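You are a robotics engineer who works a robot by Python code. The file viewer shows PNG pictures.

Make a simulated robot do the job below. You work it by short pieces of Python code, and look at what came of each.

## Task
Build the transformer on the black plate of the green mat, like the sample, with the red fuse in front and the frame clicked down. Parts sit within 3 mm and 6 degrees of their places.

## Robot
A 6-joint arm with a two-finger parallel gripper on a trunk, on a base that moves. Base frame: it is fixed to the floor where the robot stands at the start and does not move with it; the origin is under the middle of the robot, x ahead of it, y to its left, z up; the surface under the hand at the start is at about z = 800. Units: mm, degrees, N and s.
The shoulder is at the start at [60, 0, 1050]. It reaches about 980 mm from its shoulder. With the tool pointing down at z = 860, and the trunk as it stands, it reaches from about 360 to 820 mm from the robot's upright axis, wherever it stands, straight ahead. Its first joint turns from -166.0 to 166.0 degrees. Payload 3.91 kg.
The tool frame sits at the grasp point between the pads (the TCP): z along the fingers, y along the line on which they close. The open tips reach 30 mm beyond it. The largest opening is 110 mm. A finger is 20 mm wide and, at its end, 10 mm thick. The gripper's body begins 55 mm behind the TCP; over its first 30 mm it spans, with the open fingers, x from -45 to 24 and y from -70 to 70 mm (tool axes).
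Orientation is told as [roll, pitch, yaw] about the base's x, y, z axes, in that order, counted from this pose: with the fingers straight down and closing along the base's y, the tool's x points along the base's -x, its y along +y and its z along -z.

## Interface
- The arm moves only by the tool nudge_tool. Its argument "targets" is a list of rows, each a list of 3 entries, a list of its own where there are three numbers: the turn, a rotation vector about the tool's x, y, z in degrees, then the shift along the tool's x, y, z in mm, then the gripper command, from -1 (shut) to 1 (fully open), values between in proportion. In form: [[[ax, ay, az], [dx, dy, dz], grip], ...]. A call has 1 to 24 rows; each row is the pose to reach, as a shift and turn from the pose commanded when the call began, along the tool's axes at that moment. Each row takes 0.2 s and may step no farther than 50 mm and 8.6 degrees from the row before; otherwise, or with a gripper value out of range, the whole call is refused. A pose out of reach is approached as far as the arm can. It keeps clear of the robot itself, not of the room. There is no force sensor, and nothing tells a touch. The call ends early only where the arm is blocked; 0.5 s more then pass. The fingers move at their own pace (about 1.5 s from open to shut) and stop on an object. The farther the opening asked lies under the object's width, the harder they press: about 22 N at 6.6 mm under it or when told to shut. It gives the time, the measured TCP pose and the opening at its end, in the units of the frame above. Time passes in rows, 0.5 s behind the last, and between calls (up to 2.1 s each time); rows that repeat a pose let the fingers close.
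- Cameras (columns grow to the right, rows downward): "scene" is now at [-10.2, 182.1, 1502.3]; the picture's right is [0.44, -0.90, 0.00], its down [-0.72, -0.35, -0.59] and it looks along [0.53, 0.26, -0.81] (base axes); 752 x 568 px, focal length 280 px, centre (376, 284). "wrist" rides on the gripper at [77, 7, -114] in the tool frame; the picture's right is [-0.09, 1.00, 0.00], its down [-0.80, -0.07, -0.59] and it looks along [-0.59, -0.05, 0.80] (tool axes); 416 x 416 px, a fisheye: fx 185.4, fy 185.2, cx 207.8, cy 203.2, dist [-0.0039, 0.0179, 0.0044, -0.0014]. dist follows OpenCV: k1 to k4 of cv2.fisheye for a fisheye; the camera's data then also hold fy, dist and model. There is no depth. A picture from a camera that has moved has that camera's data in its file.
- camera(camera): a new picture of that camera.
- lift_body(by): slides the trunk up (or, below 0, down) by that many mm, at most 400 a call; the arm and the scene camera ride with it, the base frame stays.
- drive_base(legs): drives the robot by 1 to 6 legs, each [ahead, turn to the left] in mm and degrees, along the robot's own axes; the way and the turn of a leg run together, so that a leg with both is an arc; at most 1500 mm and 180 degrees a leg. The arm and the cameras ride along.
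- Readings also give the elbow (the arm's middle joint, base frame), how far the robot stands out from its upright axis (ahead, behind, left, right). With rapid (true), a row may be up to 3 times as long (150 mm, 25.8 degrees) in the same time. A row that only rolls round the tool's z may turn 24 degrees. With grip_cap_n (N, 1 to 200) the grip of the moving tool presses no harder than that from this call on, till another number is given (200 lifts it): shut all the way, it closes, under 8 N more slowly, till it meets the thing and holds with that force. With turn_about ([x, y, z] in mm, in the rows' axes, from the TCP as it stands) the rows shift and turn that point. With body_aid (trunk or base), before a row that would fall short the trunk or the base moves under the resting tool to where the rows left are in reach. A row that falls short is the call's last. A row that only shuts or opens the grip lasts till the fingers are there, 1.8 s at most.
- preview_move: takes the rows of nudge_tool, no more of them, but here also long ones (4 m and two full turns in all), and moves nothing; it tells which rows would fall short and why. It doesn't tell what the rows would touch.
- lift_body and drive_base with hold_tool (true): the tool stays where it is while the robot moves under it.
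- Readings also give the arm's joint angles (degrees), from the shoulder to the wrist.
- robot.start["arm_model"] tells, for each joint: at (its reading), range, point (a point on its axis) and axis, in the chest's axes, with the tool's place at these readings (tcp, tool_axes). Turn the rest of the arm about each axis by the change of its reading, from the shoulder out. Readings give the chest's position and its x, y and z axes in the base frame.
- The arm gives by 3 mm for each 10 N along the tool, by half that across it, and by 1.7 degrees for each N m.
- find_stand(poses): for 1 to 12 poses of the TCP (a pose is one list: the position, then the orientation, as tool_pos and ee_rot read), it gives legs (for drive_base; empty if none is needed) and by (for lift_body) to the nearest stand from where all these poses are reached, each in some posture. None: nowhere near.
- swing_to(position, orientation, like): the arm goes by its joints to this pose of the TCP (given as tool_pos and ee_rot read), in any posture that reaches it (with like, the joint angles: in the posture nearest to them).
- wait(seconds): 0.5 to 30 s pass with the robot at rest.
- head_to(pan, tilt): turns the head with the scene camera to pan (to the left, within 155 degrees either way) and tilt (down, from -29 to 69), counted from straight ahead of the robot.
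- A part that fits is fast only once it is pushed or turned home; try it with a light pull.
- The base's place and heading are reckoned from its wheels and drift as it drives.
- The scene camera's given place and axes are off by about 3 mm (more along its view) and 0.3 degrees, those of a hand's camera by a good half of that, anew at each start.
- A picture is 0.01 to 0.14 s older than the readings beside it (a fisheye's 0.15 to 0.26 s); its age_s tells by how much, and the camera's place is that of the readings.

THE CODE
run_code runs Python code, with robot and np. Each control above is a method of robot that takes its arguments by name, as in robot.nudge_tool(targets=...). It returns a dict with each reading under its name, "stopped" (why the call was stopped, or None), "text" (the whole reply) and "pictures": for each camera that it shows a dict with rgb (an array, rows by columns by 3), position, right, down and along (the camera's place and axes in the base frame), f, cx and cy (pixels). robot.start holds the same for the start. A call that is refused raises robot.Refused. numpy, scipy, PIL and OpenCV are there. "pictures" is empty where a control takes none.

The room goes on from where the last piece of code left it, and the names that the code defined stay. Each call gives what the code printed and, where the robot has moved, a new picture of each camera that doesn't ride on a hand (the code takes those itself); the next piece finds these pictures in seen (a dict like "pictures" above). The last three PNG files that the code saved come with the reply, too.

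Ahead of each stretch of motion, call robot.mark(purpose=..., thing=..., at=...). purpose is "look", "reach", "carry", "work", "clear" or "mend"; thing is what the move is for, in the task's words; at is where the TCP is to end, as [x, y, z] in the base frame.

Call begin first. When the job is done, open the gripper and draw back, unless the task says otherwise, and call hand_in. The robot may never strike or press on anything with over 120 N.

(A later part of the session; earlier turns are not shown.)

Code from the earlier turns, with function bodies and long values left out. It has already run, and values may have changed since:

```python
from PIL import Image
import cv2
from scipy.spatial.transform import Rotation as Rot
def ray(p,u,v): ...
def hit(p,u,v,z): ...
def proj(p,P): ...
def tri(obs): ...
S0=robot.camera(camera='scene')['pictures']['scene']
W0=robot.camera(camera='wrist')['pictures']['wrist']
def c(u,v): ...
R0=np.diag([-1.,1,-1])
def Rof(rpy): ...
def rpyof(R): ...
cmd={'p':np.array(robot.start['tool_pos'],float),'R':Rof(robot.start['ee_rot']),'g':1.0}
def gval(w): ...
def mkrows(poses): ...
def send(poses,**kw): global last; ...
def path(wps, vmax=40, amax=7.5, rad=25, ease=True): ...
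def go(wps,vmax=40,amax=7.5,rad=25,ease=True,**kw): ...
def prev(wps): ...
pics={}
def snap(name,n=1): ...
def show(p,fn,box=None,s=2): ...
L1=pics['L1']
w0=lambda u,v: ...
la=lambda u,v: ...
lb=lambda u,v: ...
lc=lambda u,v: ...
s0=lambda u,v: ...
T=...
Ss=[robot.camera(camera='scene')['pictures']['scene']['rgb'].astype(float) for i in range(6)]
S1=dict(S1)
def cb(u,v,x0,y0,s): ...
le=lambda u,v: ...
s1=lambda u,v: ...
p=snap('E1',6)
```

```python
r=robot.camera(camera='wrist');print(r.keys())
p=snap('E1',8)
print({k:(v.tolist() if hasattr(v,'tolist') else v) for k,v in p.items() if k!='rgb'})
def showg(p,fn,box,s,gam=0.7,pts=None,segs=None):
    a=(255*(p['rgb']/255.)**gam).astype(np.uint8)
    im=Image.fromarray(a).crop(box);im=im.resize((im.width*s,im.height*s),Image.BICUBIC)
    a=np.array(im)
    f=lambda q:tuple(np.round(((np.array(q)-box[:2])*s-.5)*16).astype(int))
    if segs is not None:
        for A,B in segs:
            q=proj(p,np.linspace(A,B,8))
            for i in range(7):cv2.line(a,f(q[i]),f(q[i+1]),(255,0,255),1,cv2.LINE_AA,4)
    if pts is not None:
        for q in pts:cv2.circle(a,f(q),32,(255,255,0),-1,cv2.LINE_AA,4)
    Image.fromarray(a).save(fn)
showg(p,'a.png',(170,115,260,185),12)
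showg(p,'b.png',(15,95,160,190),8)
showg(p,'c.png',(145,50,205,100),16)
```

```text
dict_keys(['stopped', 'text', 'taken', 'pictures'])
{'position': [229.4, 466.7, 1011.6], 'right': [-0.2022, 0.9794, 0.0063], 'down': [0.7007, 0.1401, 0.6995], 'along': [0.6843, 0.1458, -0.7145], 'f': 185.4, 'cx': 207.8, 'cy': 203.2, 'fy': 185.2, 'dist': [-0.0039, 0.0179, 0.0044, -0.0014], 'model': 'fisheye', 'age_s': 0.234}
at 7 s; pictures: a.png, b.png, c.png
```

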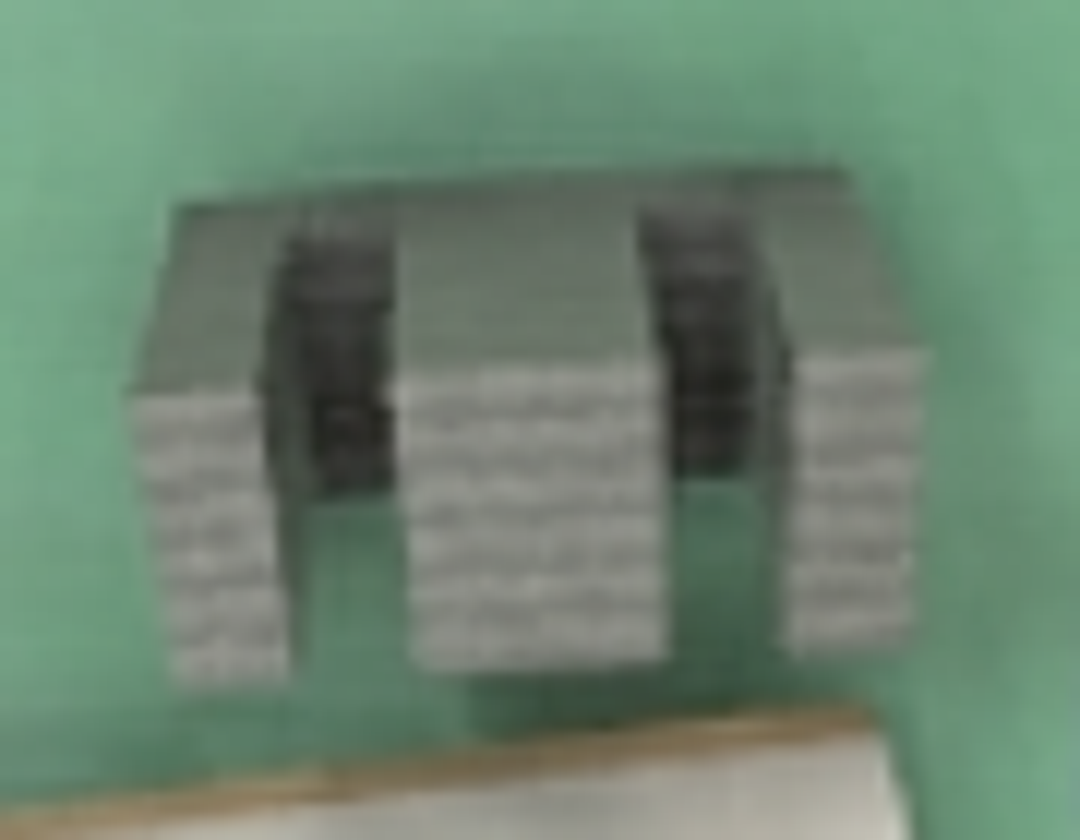

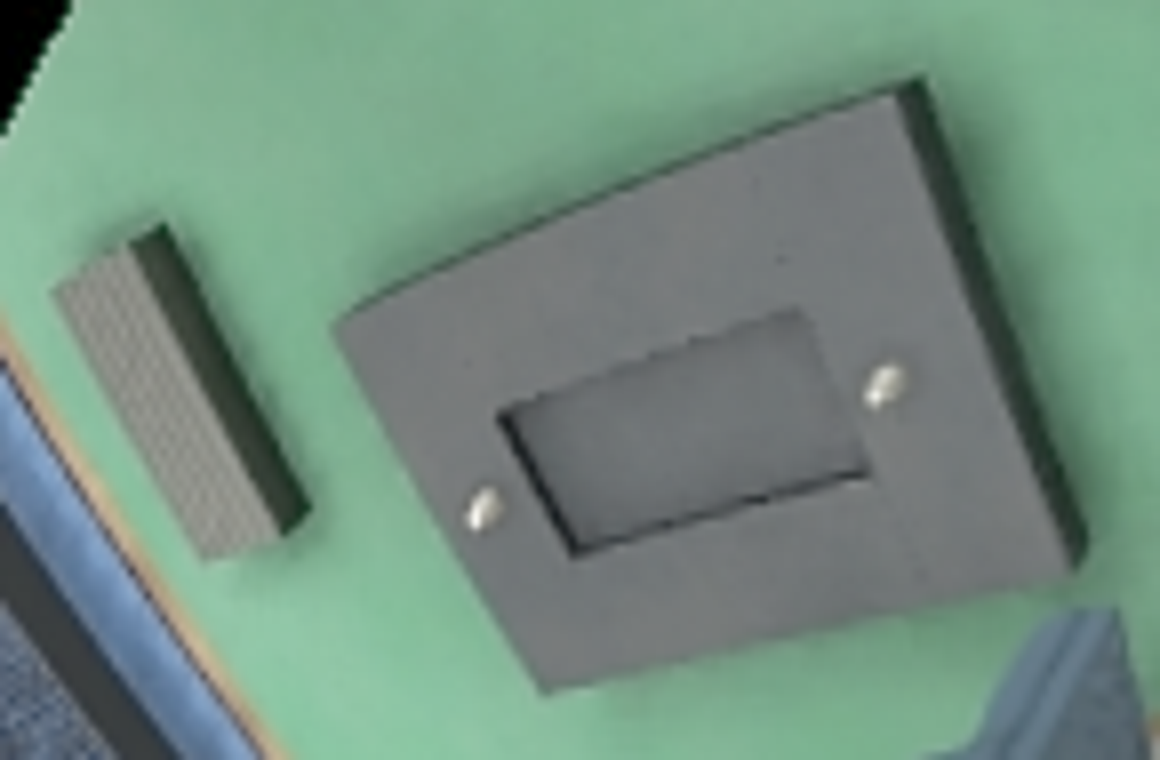

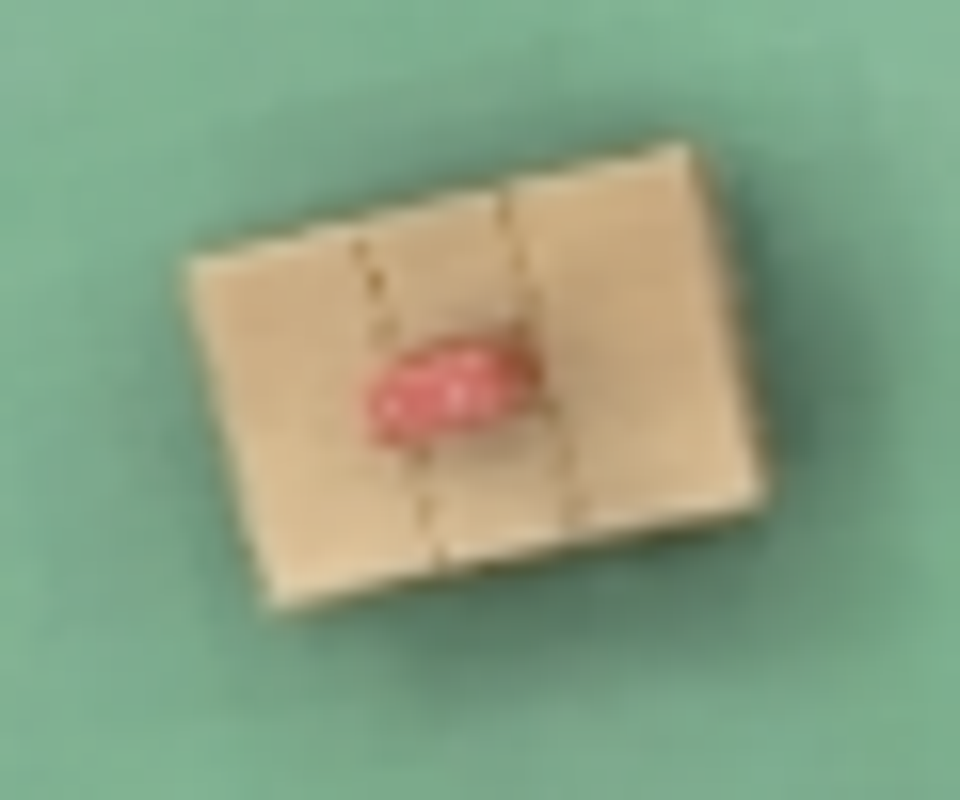

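```python
from scipy.optimize import least_squares
from scipy.ndimage import map_coordinates
pics['W0']=W0;pics['S0']=S0;pics['S1']=S1
PAR={};PRI={}
def par(k,v,sig=None):
    PAR[k]=float(v)
    if sig is not None:PRI[k]=(float(v),sig)
for k in 'xyz':
    par('mt'+k,0,1.5);par('mr'+k,0,.2);par('st'+k,0,3);par('sr'+k,0,.3)
par('pu',0.5,.4);par('pv',0.5,.4)
def addpic(n,st=.4,sr=.08):
    for k in 'xyz':par(n+'.t'+k,0,st);par(n+'.r'+k,0,sr)
def cam(n,q=None):
    q=q or PAR;p=dict(pics[n]);M=np.array([p['right'],p['down'],p['along']]).T
    U,_,V=np.linalg.svd(M);M=U@V
    pre='m' if p.get('model') else 's'
    t=np.array([q[pre+'t'+k] for k in 'xyz']);r=np.array([q[pre+'r'+k] for k in 'xyz'])
    pos=p['position']+M@t;M=M@Rot.from_rotvec(r,degrees=True).as_matrix()
    if n+'.tx' in q:
        pos=pos+[q[n+'.t'+k] for k in 'xyz'];M=Rot.from_rotvec([q[n+'.r'+k] for k in 'xyz'],degrees=True).as_matrix()@M
    p['position']=pos;p['right'],p['down'],p['along']=M.T
    if pre=='m':p['cx']=p['cx']+q['pu']-.5;p['cy']=p['cy']+q['pv']-.5
    return p
def loc(q,o,u,v,z):
    a=np.radians(q[o+'a']);return np.array([q[o+'x']+u*np.sin(a)+v*np.cos(a),q[o+'y']-u*np.cos(a)+v*np.sin(a),z])
for n in ('W0','L1','E1'):addpic(n)
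for k,v in dict(tz=808,Px=354,Py=346,Pa=21,Pz=820,PL=116,PW=82,KL=66,KW=30,Ex=328,Ey=489,Ea=17,EL=64,ET=28,EH=42,Ix=356,Iy=225,Ia=18,IH=11,pinD=85,pinH=5).items():par(k,v)
PTS=[];EDG=[]
def pt(n,f,uv,s=.4):PTS.append((n,f,np.array(uv,float),s))
pl=lambda i,j,top=1:(lambda q:loc(q,'P',i*q['PL']/2,j*q['PW']/2,q['Pz'] if top else q['tz']))
pk=lambda i,j:(lambda q:loc(q,'P',i*q['KL']/2,j*q['KW']/2,q['Pz']))
ec=lambda i,j,top=1:(lambda q:loc(q,'E',i*q['EL']/2,j*q['ET']/2,q['tz']+top*q['EH']))
ic=lambda i,j,top=1:(lambda q:loc(q,'I',i*q['ET']/2,j*q['EL']/2,q['tz']+top*q['IH']))
ea=lambda u,v:cb(u,v,170,115,12);eb=lambda u,v:cb(u,v,15,95,8)
for f,uv in [(ec(1,-1),(130,400)),(ec(-1,-1),(930,347)),(ec(1,1),(176,691)),(ec(-1,1),(910,650)),(ec(1,-1,0),(175,205)),(ec(-1,-1,0),(848,168))]:pt('E1',f,ea(*uv))
for f,uv in [(pl(1,-1),(331,328)),(pl(-1,-1),(893,92)),(pl(-1,1),(1073,574)),(pl(1,1),(543,696)),(pl(-1,-1,0),(922,75)),(pl(-1,1,0),(1090,545)),(pk(1,-1),(495,413)),(pk(1,1),(573,560)),(pk(-1,1),(872,474)),(pk(-1,-1),(800,307)),(ic(1,-1),(50,292)),(ic(-1,-1),(128,243)),(ic(-1,1),(283,538)),(ic(1,1),(205,563)),(ic(-1,-1,0),(163,222)),(ic(-1,1,0),(312,510))]:pt('E1',f,eb(*uv))
for f,uv in [(pl(1,1),(97,492)),(pl(1,-1),(552,368)),(pl(-1,-1),(708,980)),(pl(-1,1),(312,1090)),(pk(1,1),(285,578)),(pk(1,-1),(462,535)),(pk(-1,-1),(560,880)),(pk(-1,1),(408,922)),(ic(-1,1),(283,188)),(ic(1,1),(232,44)),(ic(-1,-1),(643,133))]:pt('L1',f,lb(*uv))
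for f,uv in [(ec(1,1),(258,490)),(ec(-1,1),(315,852)),(ec(1,-1,0),(378,320)),(ec(1,1,0),(198,362))]:pt('L1',f,le(*uv),.6)
for f,uv in [(pl(1,1),(368,402)),(pl(1,-1),(308,178)),(pl(-1,1),(590,350)),(pl(1,1,0),(352,402)),(pl(1,-1,0),(292,181)),(pk(1,-1),(390,236)),(pk(1,1),(412,320)),(pk(-1,1),(536,292)),(pk(-1,-1),(520,215)),(ic(-1,1),(230,298)),(ic(1,1),(160,312)),(ic(-1,-1),(180,110)),(ic(1,-1),(106,123))]:pt('W0',f,w0(*uv),.6)
for f,uv in [(pl(1,1),(726,675)),(pl(1,-1),(720,826)),(pl(-1,1),(485,660)),(pl(-1,-1),(464,808))]:pt('S0',f,s0(*uv),.6)
def rays(p,uv):
    uv=np.atleast_2d(uv);x=(uv[:,0]-p['cx'])/p['f'];y=(uv[:,1]-p['cy'])/p.get('fy',p['f'])
    if p.get('model'):
        td=np.hypot(x,y);t=td.copy();k=p['dist']
        for i in range(5):
            t-=(t*(1+k[0]*t**2+k[1]*t**4+k[2]*t**6+k[3]*t**8)-td)/(1+3*k[0]*t**2+5*k[1]*t**4+7*k[2]*t**6+9*k[3]*t**8)
        s=np.sin(t)/np.maximum(td,1e-9);d=np.c_[x*s,y*s,np.cos(t)]
    else:d=np.c_[x,y,np.ones(len(x))];d/=np.linalg.norm(d,axis=1)[:,None]
    return d@np.array([p['right'],p['down'],p['along']])
def solve(free=None,only=None,verbose=True):
    keys=list(free or PAR.keys())
    P_=[o for o in PTS if only is None or o[0] in only];E_=[o for o in EDG if only is None or o[0] in only]
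    names=set(o[0] for o in P_+E_)
    def res(x,parts=False):
        q=dict(PAR);q.update(zip(keys,x));C={n:cam(n,q) for n in names};out=[]
        for n,f,uv,s in P_:out.append((proj(C[n],f(q))-uv)/s)
        for n,f,uv,s,tag in E_:
            A,B=f(q);N=np.cross(A-C[n]['position'],B-C[n]['position']);N/=np.linalg.norm(N)
            out.append(rays(C[n],uv)@N*C[n]['f']/s)
        if parts:return out
        out.append(np.array([(q[k]-PRI[k][0])/PRI[k][1] for k in keys if k in PRI]))
        out.append((x-x0)*1e-3)
        return np.concatenate(out)
    x0=np.array([PAR[k] for k in keys])
    s=least_squares(res,x0,loss='soft_l1',f_scale=2.,x_scale='jac',max_nfev=30)
    PAR.update(zip(keys,s.x));cov=np.linalg.pinv(s.jac.T@s.jac);sd=dict(zip(keys,np.sqrt(np.diag(cov))))
    if verbose:
        print('rms',np.sqrt(np.mean(s.fun**2)))
        print(' '.join(f'{k}={PAR[k]:.2f}({sd[k]:.2f})' for k in keys if '.' not in k or verbose==2))
    return res(s.x,True),sd
out,sd=solve(verbose=2)
print([(o[0],np.round(r*o[3],1).tolist()) for o,r in zip(PTS,out)])
```

```text
rms 0.5474244561826983
mtx=-1.44(0.75) mrx=-0.02(0.15) stx=-0.08(2.46) srx=-0.11(0.19) mty=2.15(1.47) mry=-0.00(0.13) sty=0.93(2.53) sry=-0.00(0.18) mtz=2.12(1.62) mrz=-0.19(0.11) stz=-1.41(2.99) srz=0.06(0.28) pu=0.65(0.37) pv=0.57(0.37) W0.tx=-0.07(0.40) W0.rx=-0.01(0.08) W0.ty=-0.04(0.40) W0.ry=0.02(0.08) W0.tz=0.02(0.39) W0.rz=0.02(0.08) L1.tx=-0.05(0.40) L1.rx=0.04(0.08) L1.ty=0.12(0.40) L1.ry=0.00(0.08) L1.tz=0.05(0.38) L1.rz=0.04(0.08) E1.tx=0.15(0.40) E1.rx=-0.01(0.08) E1.ty=-0.07(0.40) E1.ry=0.02(0.08) E1.tz=-0.08(0.38) E1.rz=-0.03(0.07) tz=803.40(2.10) Px=354.75(0.58) Py=347.33(0.63) Pa=20.90(0.18) Pz=814.44(2.08) PL=119.06(0.53) PW=83.34(0.43) KL=66.35(0.49) KW=31.03(0.45) Ex=327.11(0.72) Ey=493.27(0.62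) Ea=16.04(0.35) EL=66.15(0.35) ET=29.75(0.38) EH=42.39(0.73) Ix=357.39(0.68) Iy=223.93(0.84) Ia=18.34(0.45) IH=9.52(0.61) pinD=85.00(1000.00) pinH=5.00(1000.00)
[('E1', [-0.1, 0.1]), ('E1', [-0.4, 0.5]), ('E1', [0.4, -0.1]), ('E1', [0.0, -0.3]), ('E1', [0.4, 0.3]), ('E1', [-0.1, -0.1]), ('E1', [-0.2, -0.1]), ('E1', [-0.2, 0.6]), ('E1', [0.0, 0.3]), ('E1', [0.1, -0.1]), ('E1', [-0.3, 0.1]), ('E1', [-0.1, -0.6]), ('E1', [-0.1, -0.1]), ('E1', [0.1, -0.2]), ('E1', [0.3, 0.0]), ('E1', [0.1, -0.3]), ('E1', [-0.3, -0.3]), ('E1', [-0.0, -0.0]), ('E1', [0.4, -0.2]), ('E1', [-0.1, 0.3]), ('E1', [-0.2, -0.1]), ('E1', [0.1, 0.0]), ('L1', [-0.1, -0.7]), ('L1', [-0.1, 0.1]), ('L1', [0.3, -0.1]), ('L1', [0.0, 0.2]), ('L1', [1.0, 0.3]), ('L1', [-0.3, 0.3]), ('L1', [-0.1, 0.1]), ('L1', [-0.4, 0.2]), ('L1', [0.0, 0.0]), ('L1', [-0.4, -0.5]), ('L1', [-0.2, 0.5]), ('L1', [0.7, -0.6]), ('L1', [0.1, 0.4]), ('L1', [0.5, -0.2]), ('L1', [0.2, -0.3]), ('W0', [0.1, 0.6]), ('W0', [0.3, -0.1]), ('W0', [0.2, -0.1]), ('W0', [-0.1, 0.2]), ('W0', [0.1, -0.1]), ('W0', [-0.3, 0.2]), ('W0', [-0.7, 0.3]), ('W0', [-0.1, 0.1]), ('W0', [-0.1, -0.6]), ('W0', [0.8, -0.3]), ('W0', [0.2, -0.0]), ('W0', [0.0, -0.3]), ('W0', [-0.7, -0.1]), ('S0', [0.3, -0.1]), ('S0', [0.3, 0.5]), ('S0', [-0.3, -0.5]), ('S0', [-0.3, 0.2])]
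at 7 s; pictures: none, as the robot has not moved
```

```python
# nominal camera-in-tool transform from the start data
Rt0=Rof(robot.start['ee_rot']);pt0=np.array(robot.start['tool_pos'])
Mw=np.array([W0['right'],W0['down'],W0['along']]).T
print(Rt0.T@(W0['position']-pt0));print((Rt0.T@Mw).T.round(4).tolist())
showg(pics['E1'],'a.png',(115,160,175,235),14,.6)
showg(pics['E1'],'b.png',(250,152,320,227),14,.6)
im=Image.new('RGB',(1300,900))
showg(pics['L1'],'t.png',(105,160,165,235),12,.6);im.paste(Image.open('t.png'),(0,0))
showg(pics['L1'],'t.png',(262,152,312,227),12,.6);im.paste(Image.open('t.png'),(720,0));im.save('c.png')
import os;os.remove('t.png')
```

```text
[  77.19    6.43 -112.79]
[[-0.0897, 0.9959, 0.0021], [-0.8007, -0.0709, -0.595], [-0.5924, -0.0551, 0.8037]]
at 7 s; pictures: a.png, b.png, c.png
```

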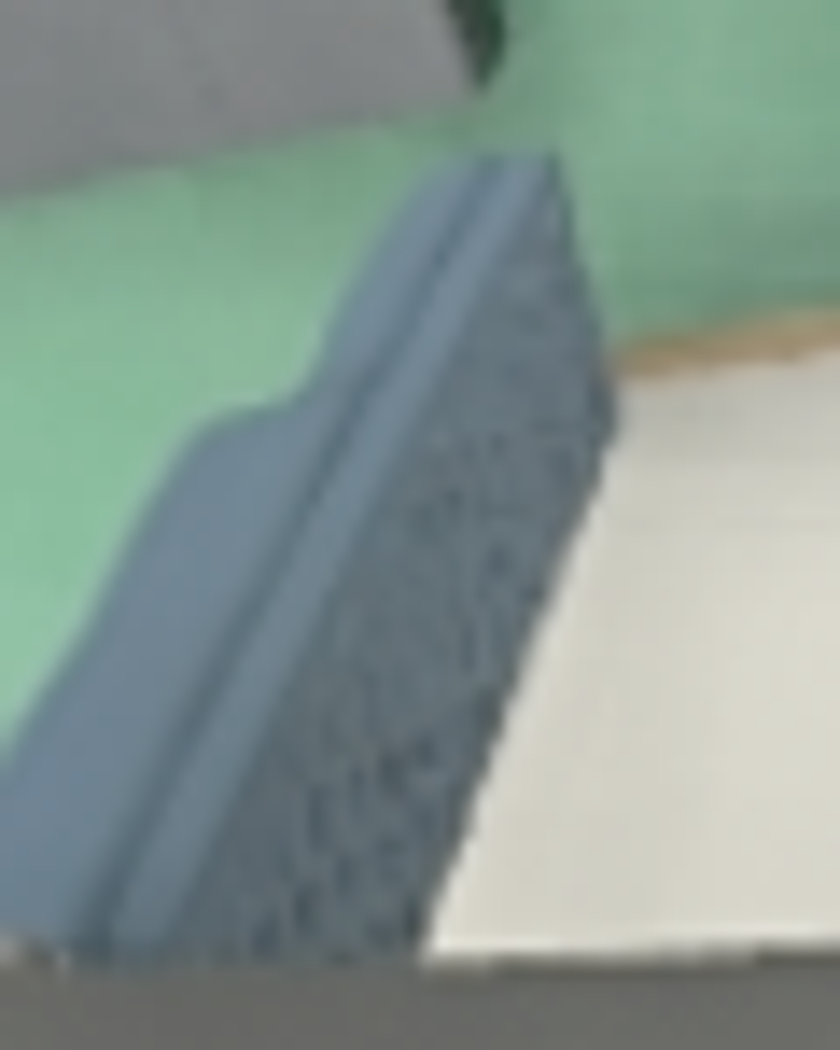

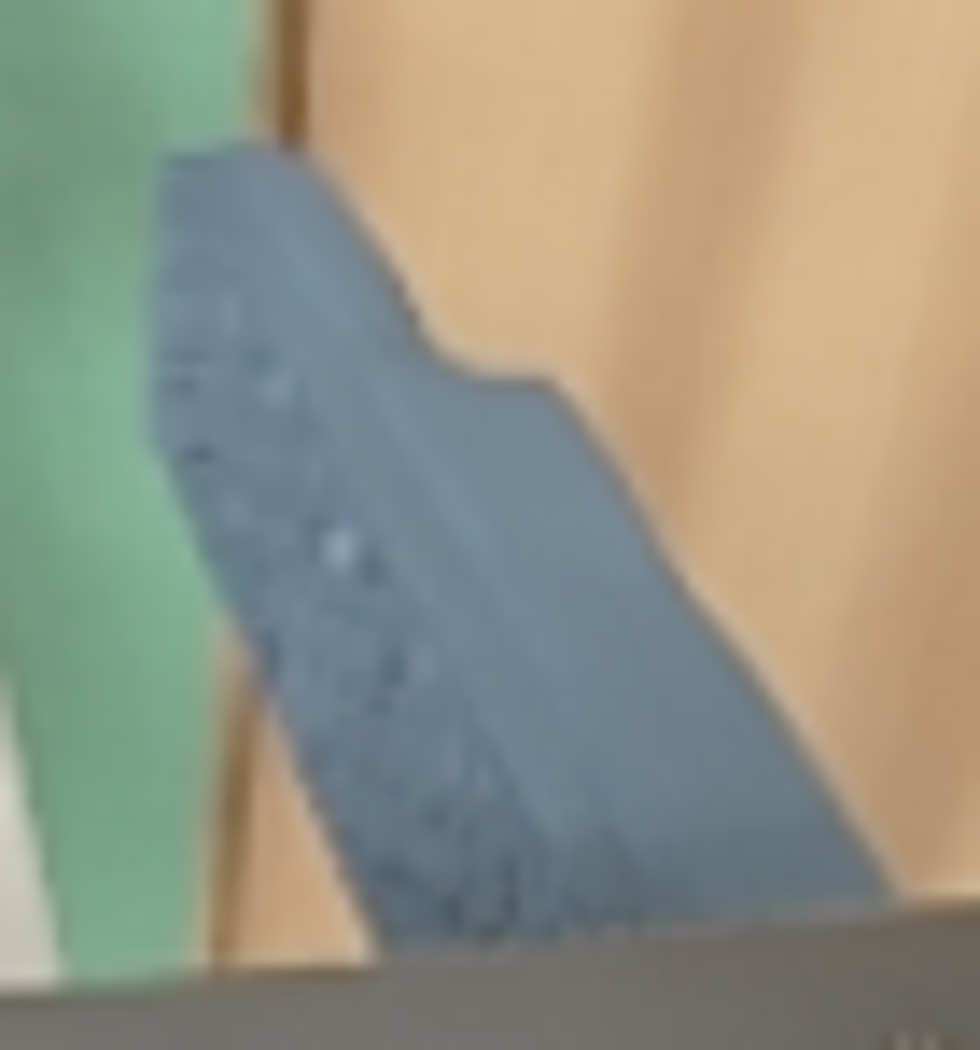

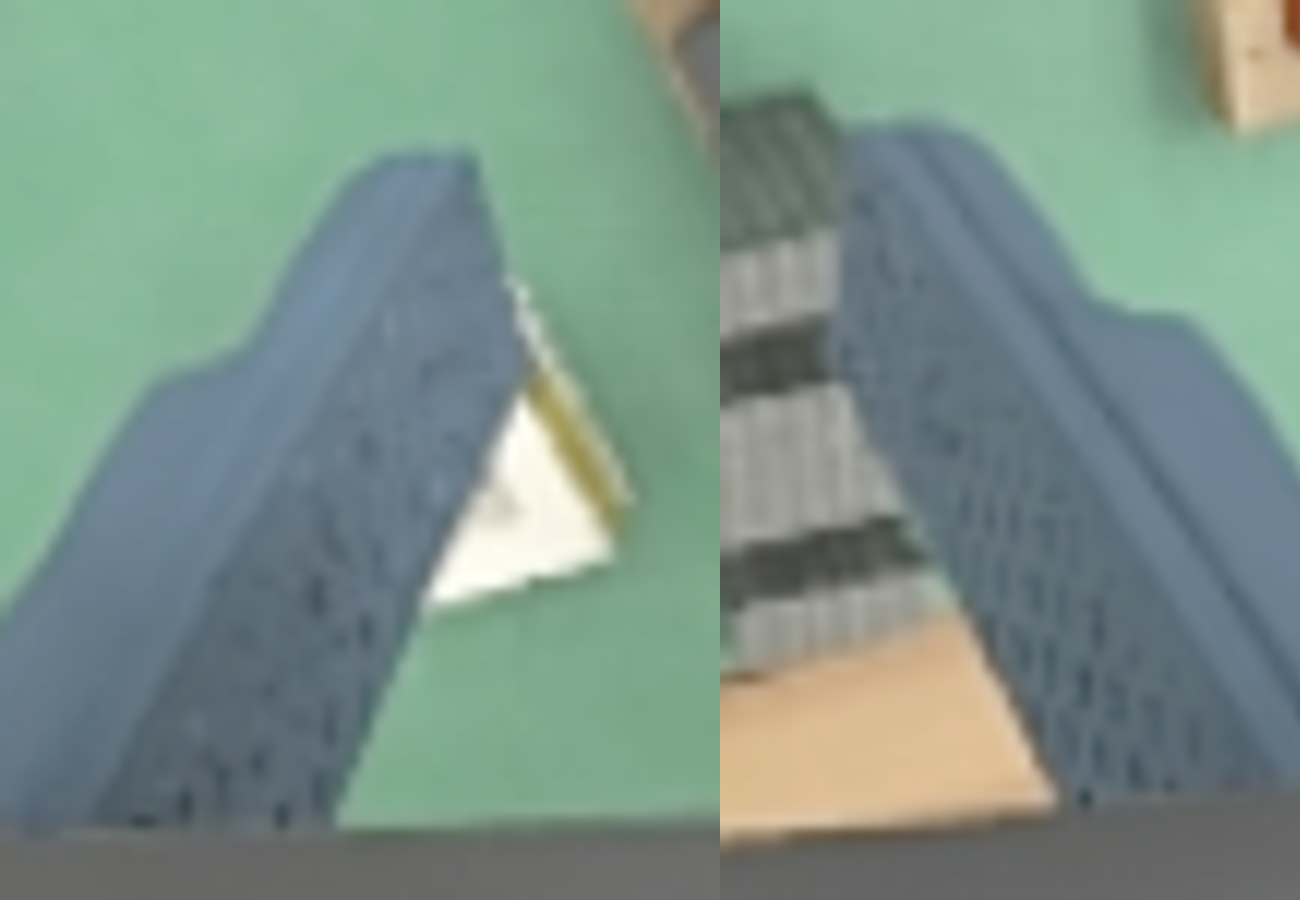

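```python
U,_,V=np.linalg.svd(R0.T@Mw);Mct=U@V;tct=np.array([77.1,6.8,-114.3])
pics['TOOL']=dict(W0);pics['TOOL'].update(position=tct,right=Mct[:,0],down=Mct[:,1],along=Mct[:,2])
def toolpose(n,corr=True):
    p=pics[n];M=np.array([p['right'],p['down'],p['along']]).T;U,_,V=np.linalg.svd(M);M=U@V;pos=p['position'].copy()
    if corr and n+'.tx' in PAR:
        pos=pos+[PAR[n+'.t'+k] for k in 'xyz'];M=Rot.from_rotvec([PAR[n+'.r'+k] for k in 'xyz'],degrees=True).as_matrix()@M
    R=M@Mct.T;return pos-R@tct,R
for n in ('L1','E1'):
    a,R=toolpose(n,False);print(n,a,rpyof(R))
par('fa',9,2);par('fw',0,.3);par('fz',30,.5)
ft=lambda sx,y:(lambda q:np.array([sx*q['fa'],y+np.sign(y)*q['fw'],q['fz']]))
for f,uv in [(ft(1,-45),cb(558,150,115,160,14)),(ft(-1,-45),cb(622,415,115,160,14)),(ft(1,45),cb(157,157,250,152,14)),(ft(-1,45),cb(150,430,250,152,14)),(ft(1,-55),cb(475,147,105,160,12)),(ft(-1,-55),cb(533,372,105,160,12)),(ft(1,55),cb(843-720,126,262,152,12))]:pt('TOOL',f,uv,.4)
def edgepts(n,A,B,rng=2.,t0=.12,t1=.88,chan=None,sign=0,thr=4,step=1.5):
    p=cam(n);img=pics[n]['rgb'].astype(float)
    L=np.linalg.norm(proj(p,A)-proj(p,B));m=max(3,int(L*(t1-t0)/step));out=[]
    ss=np.arange(-rng-1,rng+1.01,.125)
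    for t in np.linspace(t0,t1,m):
        X=A+(B-A)*t;c0=proj(p,X);d=proj(p,X+(B-A)*.01)-c0;d/=np.linalg.norm(d);nn=np.array([-d[1],d[0]])
        prof=0
        for w in (-.75,0,.75):
            xy=c0+ss[:,None]*nn+w*d-.5
            prof=prof+np.stack([map_coordinates(img[...,k],[xy[:,1],xy[:,0]],order=1,mode='nearest') for k in range(3)],-1)/3
        g=(prof[8:]-prof[:-8]);sm=ss[4:-4]
        if chan is not None:
            g=g@np.array(chan,float);g=np.abs(g) if sign==0 else g*sign
        else:g=np.linalg.norm(g,axis=1)
        gi=np.where(np.abs(sm)<=rng,g,-1e9);i=np.argmax(gi)
        if g[i]<thr or abs(sm[i])>=rng-.01:continue
        lo=i
        while lo>0 and g[lo-1]>.5*g[i] and g[lo-1]<=g[lo]*1.02:lo-=1
        hi=i
        while hi<len(g)-1 and g[hi+1]>.5*g[i] and g[hi+1]<=g[hi]*1.02:hi+=1
        w=g[lo:hi+1]-.5*g[i];out.append(c0+nn*(w@sm[lo:hi+1]/w.sum()))
    return np.array(out)
def edge(n,fa,fb,tag,s=.15,**kw):
    global EDG
    EDG[:]=[e for e in EDG if not(e[0]==n and e[4]==tag)]
    f=lambda q:(fa(q),fb(q));uv=edgepts(n,*f(PAR),**kw)
    if len(uv)>=2:EDG.append((n,f,uv,s*np.sqrt(len(uv))*.7,tag))
def showe(n,fn,box,s,gam=.7,extra=[]):
    es=[e for e in EDG if e[0]==n];p=cam(n)
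    showg(p,fn,box,s,gam,pts=[u for e in es for u in e[2]],segs=[e[1](PAR) for e in es]+extra)
def erep(out,only=None):
    P_=[o for o in PTS if only is None or o[0] in only];E_=[o for o in EDG if only is None or o[0] in only]
    print(' '.join(f'{e[0]}/{e[4]}:{np.mean(r)*e[3]:.2f}±{np.std(r)*e[3]:.2f}' for e,r in zip(E_,out[len(P_):])))
solve()
cs=[(1,1),(1,-1),(-1,-1),(-1,1)]
def rect(n,f,tag,sides=range(4),**kw):
    for i in sides:edge(n,f(*cs[i]),f(*cs[(i+1)%4]),tag+'RFLB'[i],**kw)
rect('L1',pl,'pl',rng=1.3);rect('E1',pl,'pl',[0,2,3],rng=1.3);rect('W0',pl,'pl',[0,1,3],rng=1.3,t1=.7)
rect('L1',pk,'pk',rng=1.2);rect('E1',pk,'pk',rng=1.)
rect('E1',lambda i,j:pl(i,j,0),'plb',[2],rng=1.3)
rect('E1',ec,'E',[0,2],rng=1.3);edge('E1',ec(1,-1,0),ec(-1,-1,0),'Ebot',rng=1.3)
edge('E1',ec(1,-1),ec(-1,-1),'EF',t0=.37,t1=.63,rng=1.3);edge('E1',ec(1,1),ec(-1,1),'EB',t0=.37,t1=.63,rng=1.3)
edge('E1',ec(1,-1),ec(1,-1,0),'EvR',rng=1.3);edge('E1',ec(-1,-1),ec(-1,-1,0),'EvL',rng=1.3)
rect('E1',ic,'I',rng=1.2);rect('L1',ic,'I',[2,3],rng=1.2)
out,sd=solve(verbose=2);erep(out)
showe('E1','a.png',(15,95,260,190),6);showe('L1','b.png',(205,0,325,140),8)
```

```text
L1 [425.4  417.78 972.52] [ 0.15  0.65 94.98]
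E1 [319.71 486.06 909.01] [-0.31 -7.89 16.71]
rms 0.6085943991476035
mtx=-0.13(0.40) mrx=0.02(0.15) stx=-0.31(2.47) srx=-0.21(0.19) mty=-0.31(0.51) mry=-0.04(0.13) sty=1.58(2.62) sry=-0.03(0.18) mtz=5.34(1.01) mrz=-0.21(0.09) stz=-1.19(2.96) srz=0.07(0.28) pu=0.76(0.38) pv=0.63(0.36) tz=799.56(1.15) Px=354.33(0.50) Py=347.86(0.53) Pa=20.87(0.17) Pz=810.54(1.08) PL=119.09(0.52) PW=83.22(0.43) KL=66.34(0.49) KW=31.01(0.45) Ex=326.76(0.60) Ey=493.79(0.57) Ea=16.01(0.34) EL=66.05(0.34) ET=29.67(0.37) EH=42.38(0.73) Ix=356.91(0.60) Iy=224.54(0.74) Ia=18.33(0.44) IH=9.61(0.61) pinD=85.00(1000.00) pinH=5.00(1000.00) fa=9.64(0.17) fw=0.27(0.28) fz=29.70(0.52)
rms 0.5401569733213724
mtx=-0.07(0.36) mrx=0.06(0.13) stx=-0.26(2.47) srx=-0.20(0.19) mty=-0.21(0.48) mry=-0.04(0.13) sty=1.57(2.62) sry=-0.02(0.18) mtz=5.52(0.95) mrz=-0.23(0.08) stz=-1.84(3.07) srz=0.08(0.28) pu=0.80(0.38) pv=0.68(0.35) W0.tx=-0.12(0.39) W0.rx=-0.01(0.07) W0.ty=-0.04(0.39) W0.ry=0.03(0.08) W0.tz=0.01(0.39) W0.rz=0.03(0.07) L1.tx=0.16(0.38) L1.rx=0.10(0.09) L1.ty=0.51(0.44) L1.ry=-0.03(0.07) L1.tz=0.10(0.36) L1.rz=0.03(0.07) E1.tx=0.00(0.38) E1.rx=-0.04(0.07) E1.ty=-0.42(0.43) E1.ry=0.03(0.08) E1.tz=-0.12(0.38) E1.rz=-0.10(0.08) tz=799.15(1.07) Px=354.47(0.46) Py=347.72(0.46) Pa=20.77(0.14) Pz=810.52(1.02) PL=120.23(0.34) PW=84.01(0.25) KL=67.21(0.24) KW=31.40(0.17) Ex=326.41(0.54) Ey=493.45(0.52) Ea=15.90(0.27) EL=65.91(0.22) ET=29.96(0.18) EH=43.56(0.38) Ix=356.89(0.55) Iy=224.27(0.64) Ia=17.94(0.33) IH=10.11(0.40) pinD=85.00(1000.00) pinH=5.00(1000.00) fa=9.62(0.17) fw=0.23(0.26) fz=29.73(0.51)
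L1/plR:-0.01±0.13 L1/plF:-0.04±0.12 L1/plL:-0.20±0.19 L1/plB:0.02±0.21 E1/plR:-0.02±0.03 E1/plL:0.02±0.06 E1/plB:-0.14±0.15 W0/plR:-0.04±0.10 W0/plF:0.02±0.51 W0/plB:-0.17±0.48 L1/pkR:-0.12±0.05 L1/pkF:-0.01±0.15 L1/pkL:0.07±0.15 L1/pkB:-0.05±0.18 E1/pkR:0.01±0.04 E1/pkF:-0.03±0.13 E1/pkL:-0.09±0.15 E1/pkB:0.03±0.12 E1/plbL:-0.05±0.10 E1/ER:-0.10±0.17 E1/EL:0.10±0.17 E1/Ebot:-0.12±0.14 E1/EF:-0.03±0.13 E1/EB:0.05±0.12 E1/EvR:0.10±0.14 E1/EvL:0.06±0.17 E1/IR:0.05±0.03 E1/IF:-0.08±0.35 E1/IL:0.10±0.05 E1/IB:-0.01±0.16 L1/IL:-0.03±0.13 L1/IB:-0.01±0.11
at 7 s; pictures: a.png, b.png
```

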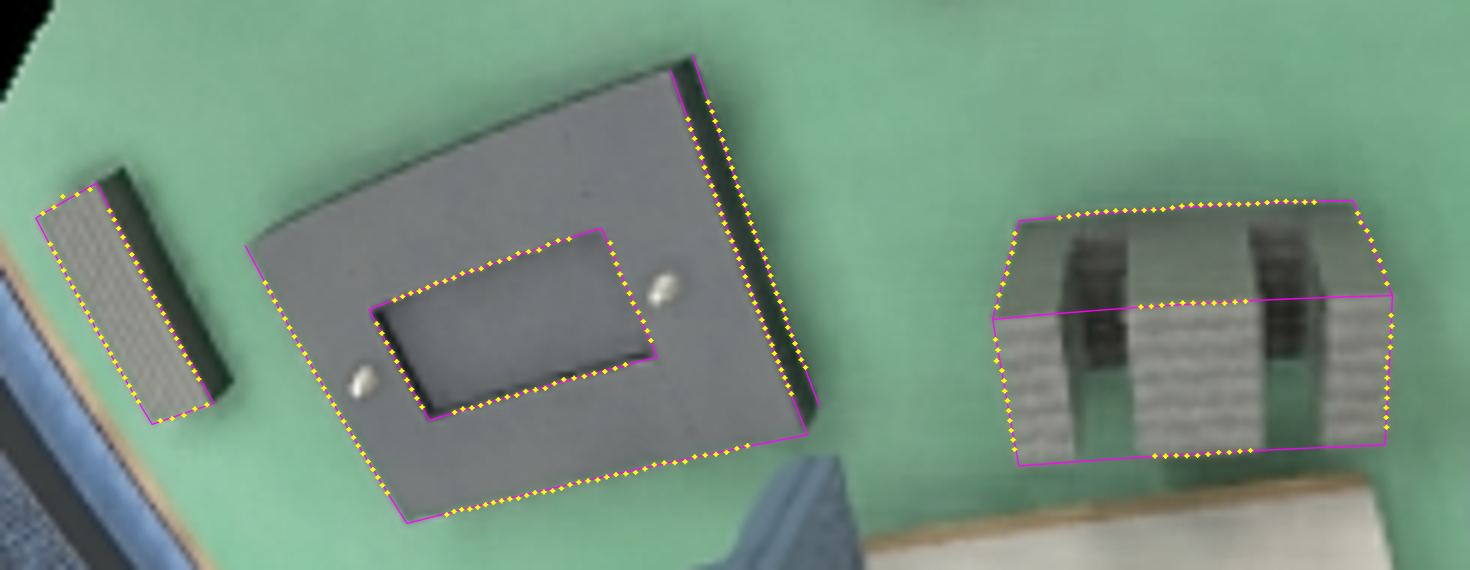

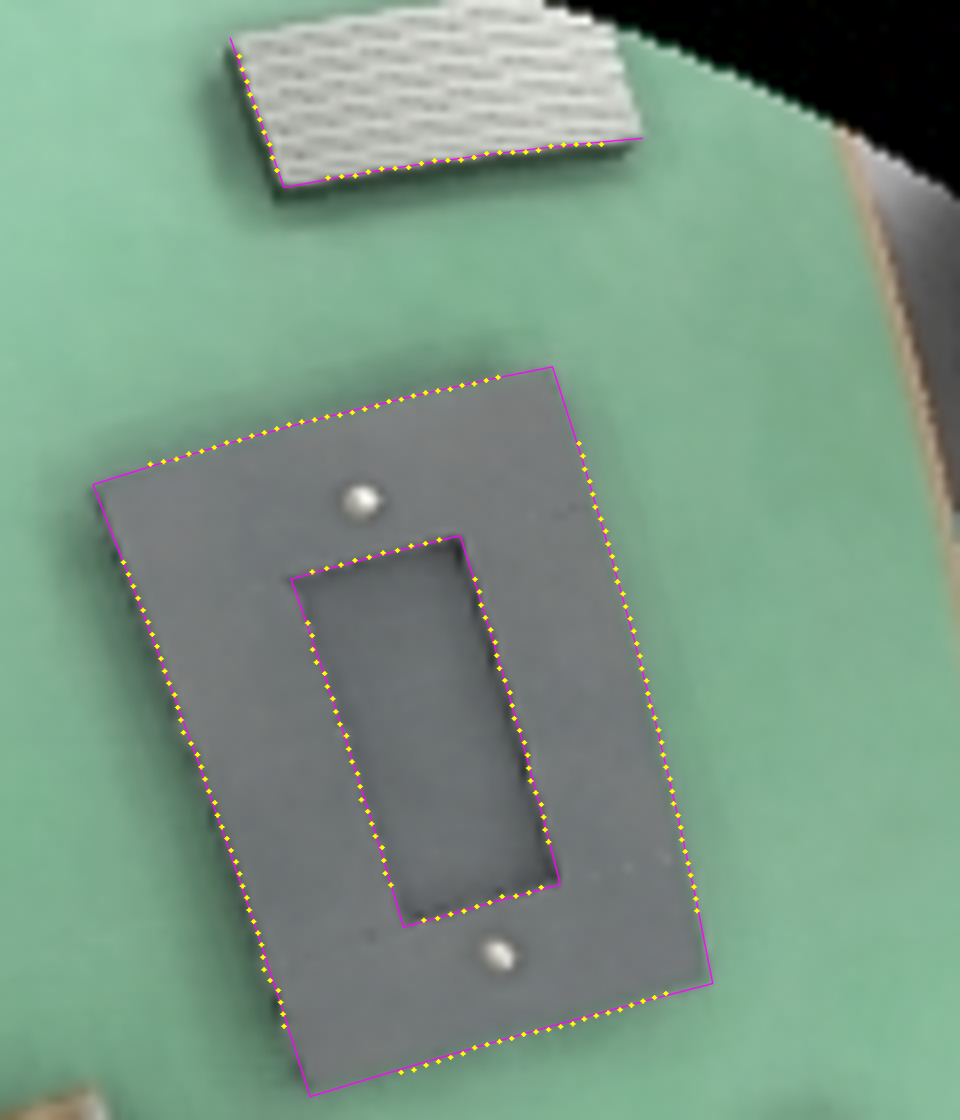

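```python
PRI['mtz']=(0,3.)
def sync(n):
    a,R=toolpose(n);print('sync',a-cmd['p'],rpyof(R)-rpyof(cmd['R']));cmd['p']=a;cmd['R']=R
def grip(g,**kw):return send([(cmd['p'].copy(),cmd['R'].copy(),g)],**kw)
sync('E1')
robot.mark(purpose='reach',thing='E core',at=[324,493,849])
go([((321,492,875),(0,-8,16),gval(82)),((324,492.8,849),(0,-8,16),gval(78))],vmax=20)
grip(-1)
p=snap('E2',4);show(p,'a.png',s=3)
```

```text
sync [ 0.68 -0.58 -2.18] [-0.34  0.15 -0.38]
t 8.2 pos [324.3, 493.7, 848.4] rot [0.2, -8.2, 16.3] w 77.6 cmd [324.  492.8 849. ] [ 0. -8. 16.] stopped None
t 9.6 pos [324.4, 493.9, 848.7] rot [0.2, -8.2, 16.3] w 0.0 cmd [324.  492.8 849. ] [ 0. -8. 16.] stopped None
at 10 s; pictures: scene, a.png
```

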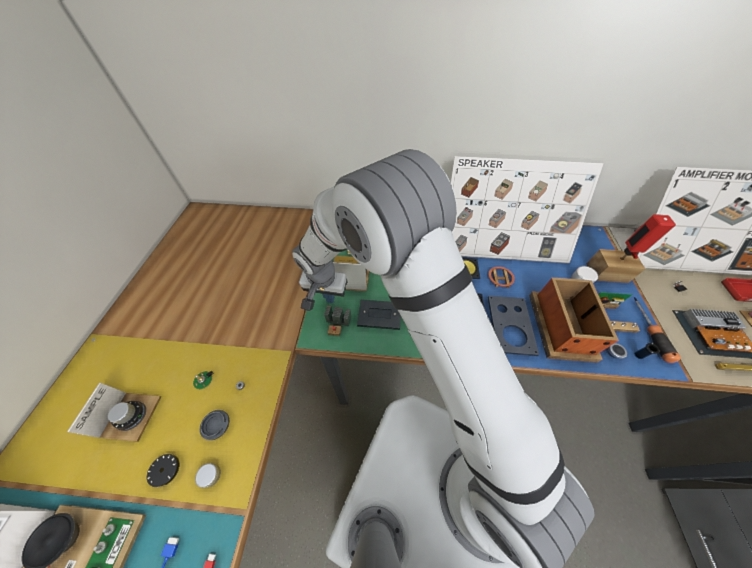

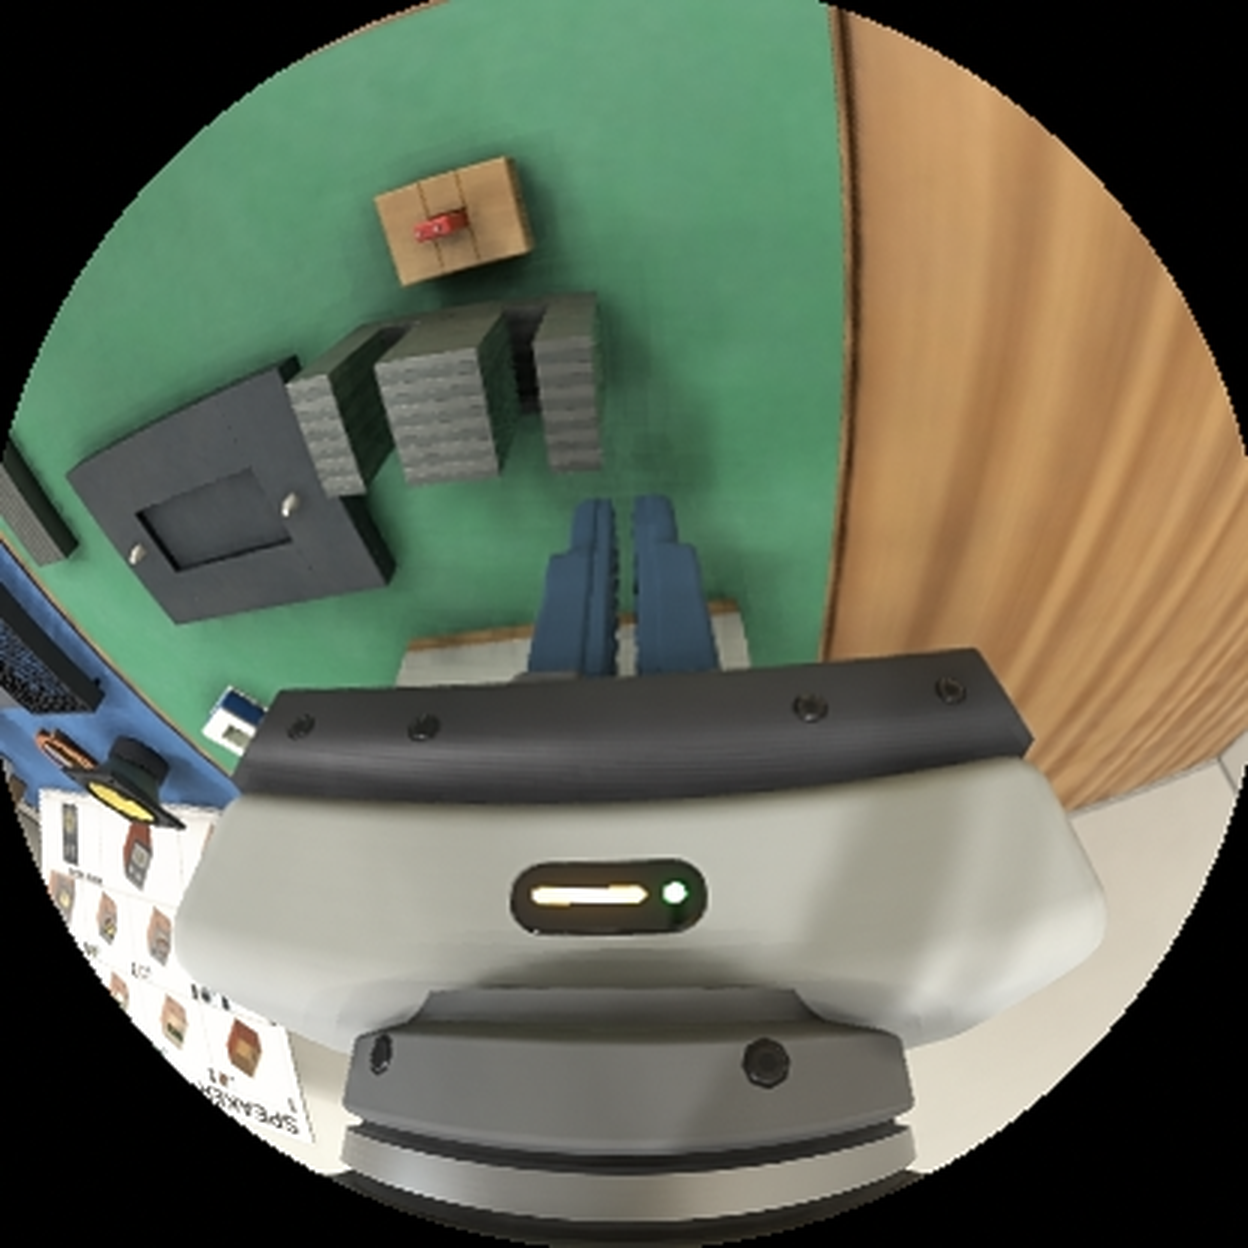

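```python
def snaps(name,n=6):
    ps=[robot.camera(camera='scene')['pictures']['scene'] for i in range(n)]
    p=dict(ps[-1]);p['rgb']=np.mean([q['rgb'].astype(float) for q in ps],0).round().astype(np.uint8)
    pics[name]=p;return p
p=snap('E2',8);S2=snaps('S2')
showg(p,'a.png',(85,85,215,175),10)
im=Image.new('RGB',(1500,900))
im.paste(Image.fromarray(S1['rgb']).crop((295,210,445,360)).resize((750,750),Image.LANCZOS),(0,0))
im.paste(Image.fromarray(S2['rgb']).crop((295,210,445,360)).resize((750,750),Image.LANCZOS),(750,0));im.crop((0,0,1500,750)).save('b.png')
showg(p,'c.png',(10,105,145,215),9)
a,R=toolpose('E2');print(a,rpyof(R))
```

```text
[324.78 494.07 848.66] [ 0.23 -8.09 16.31]
at 10 s; pictures: a.png, b.png, c.png
```

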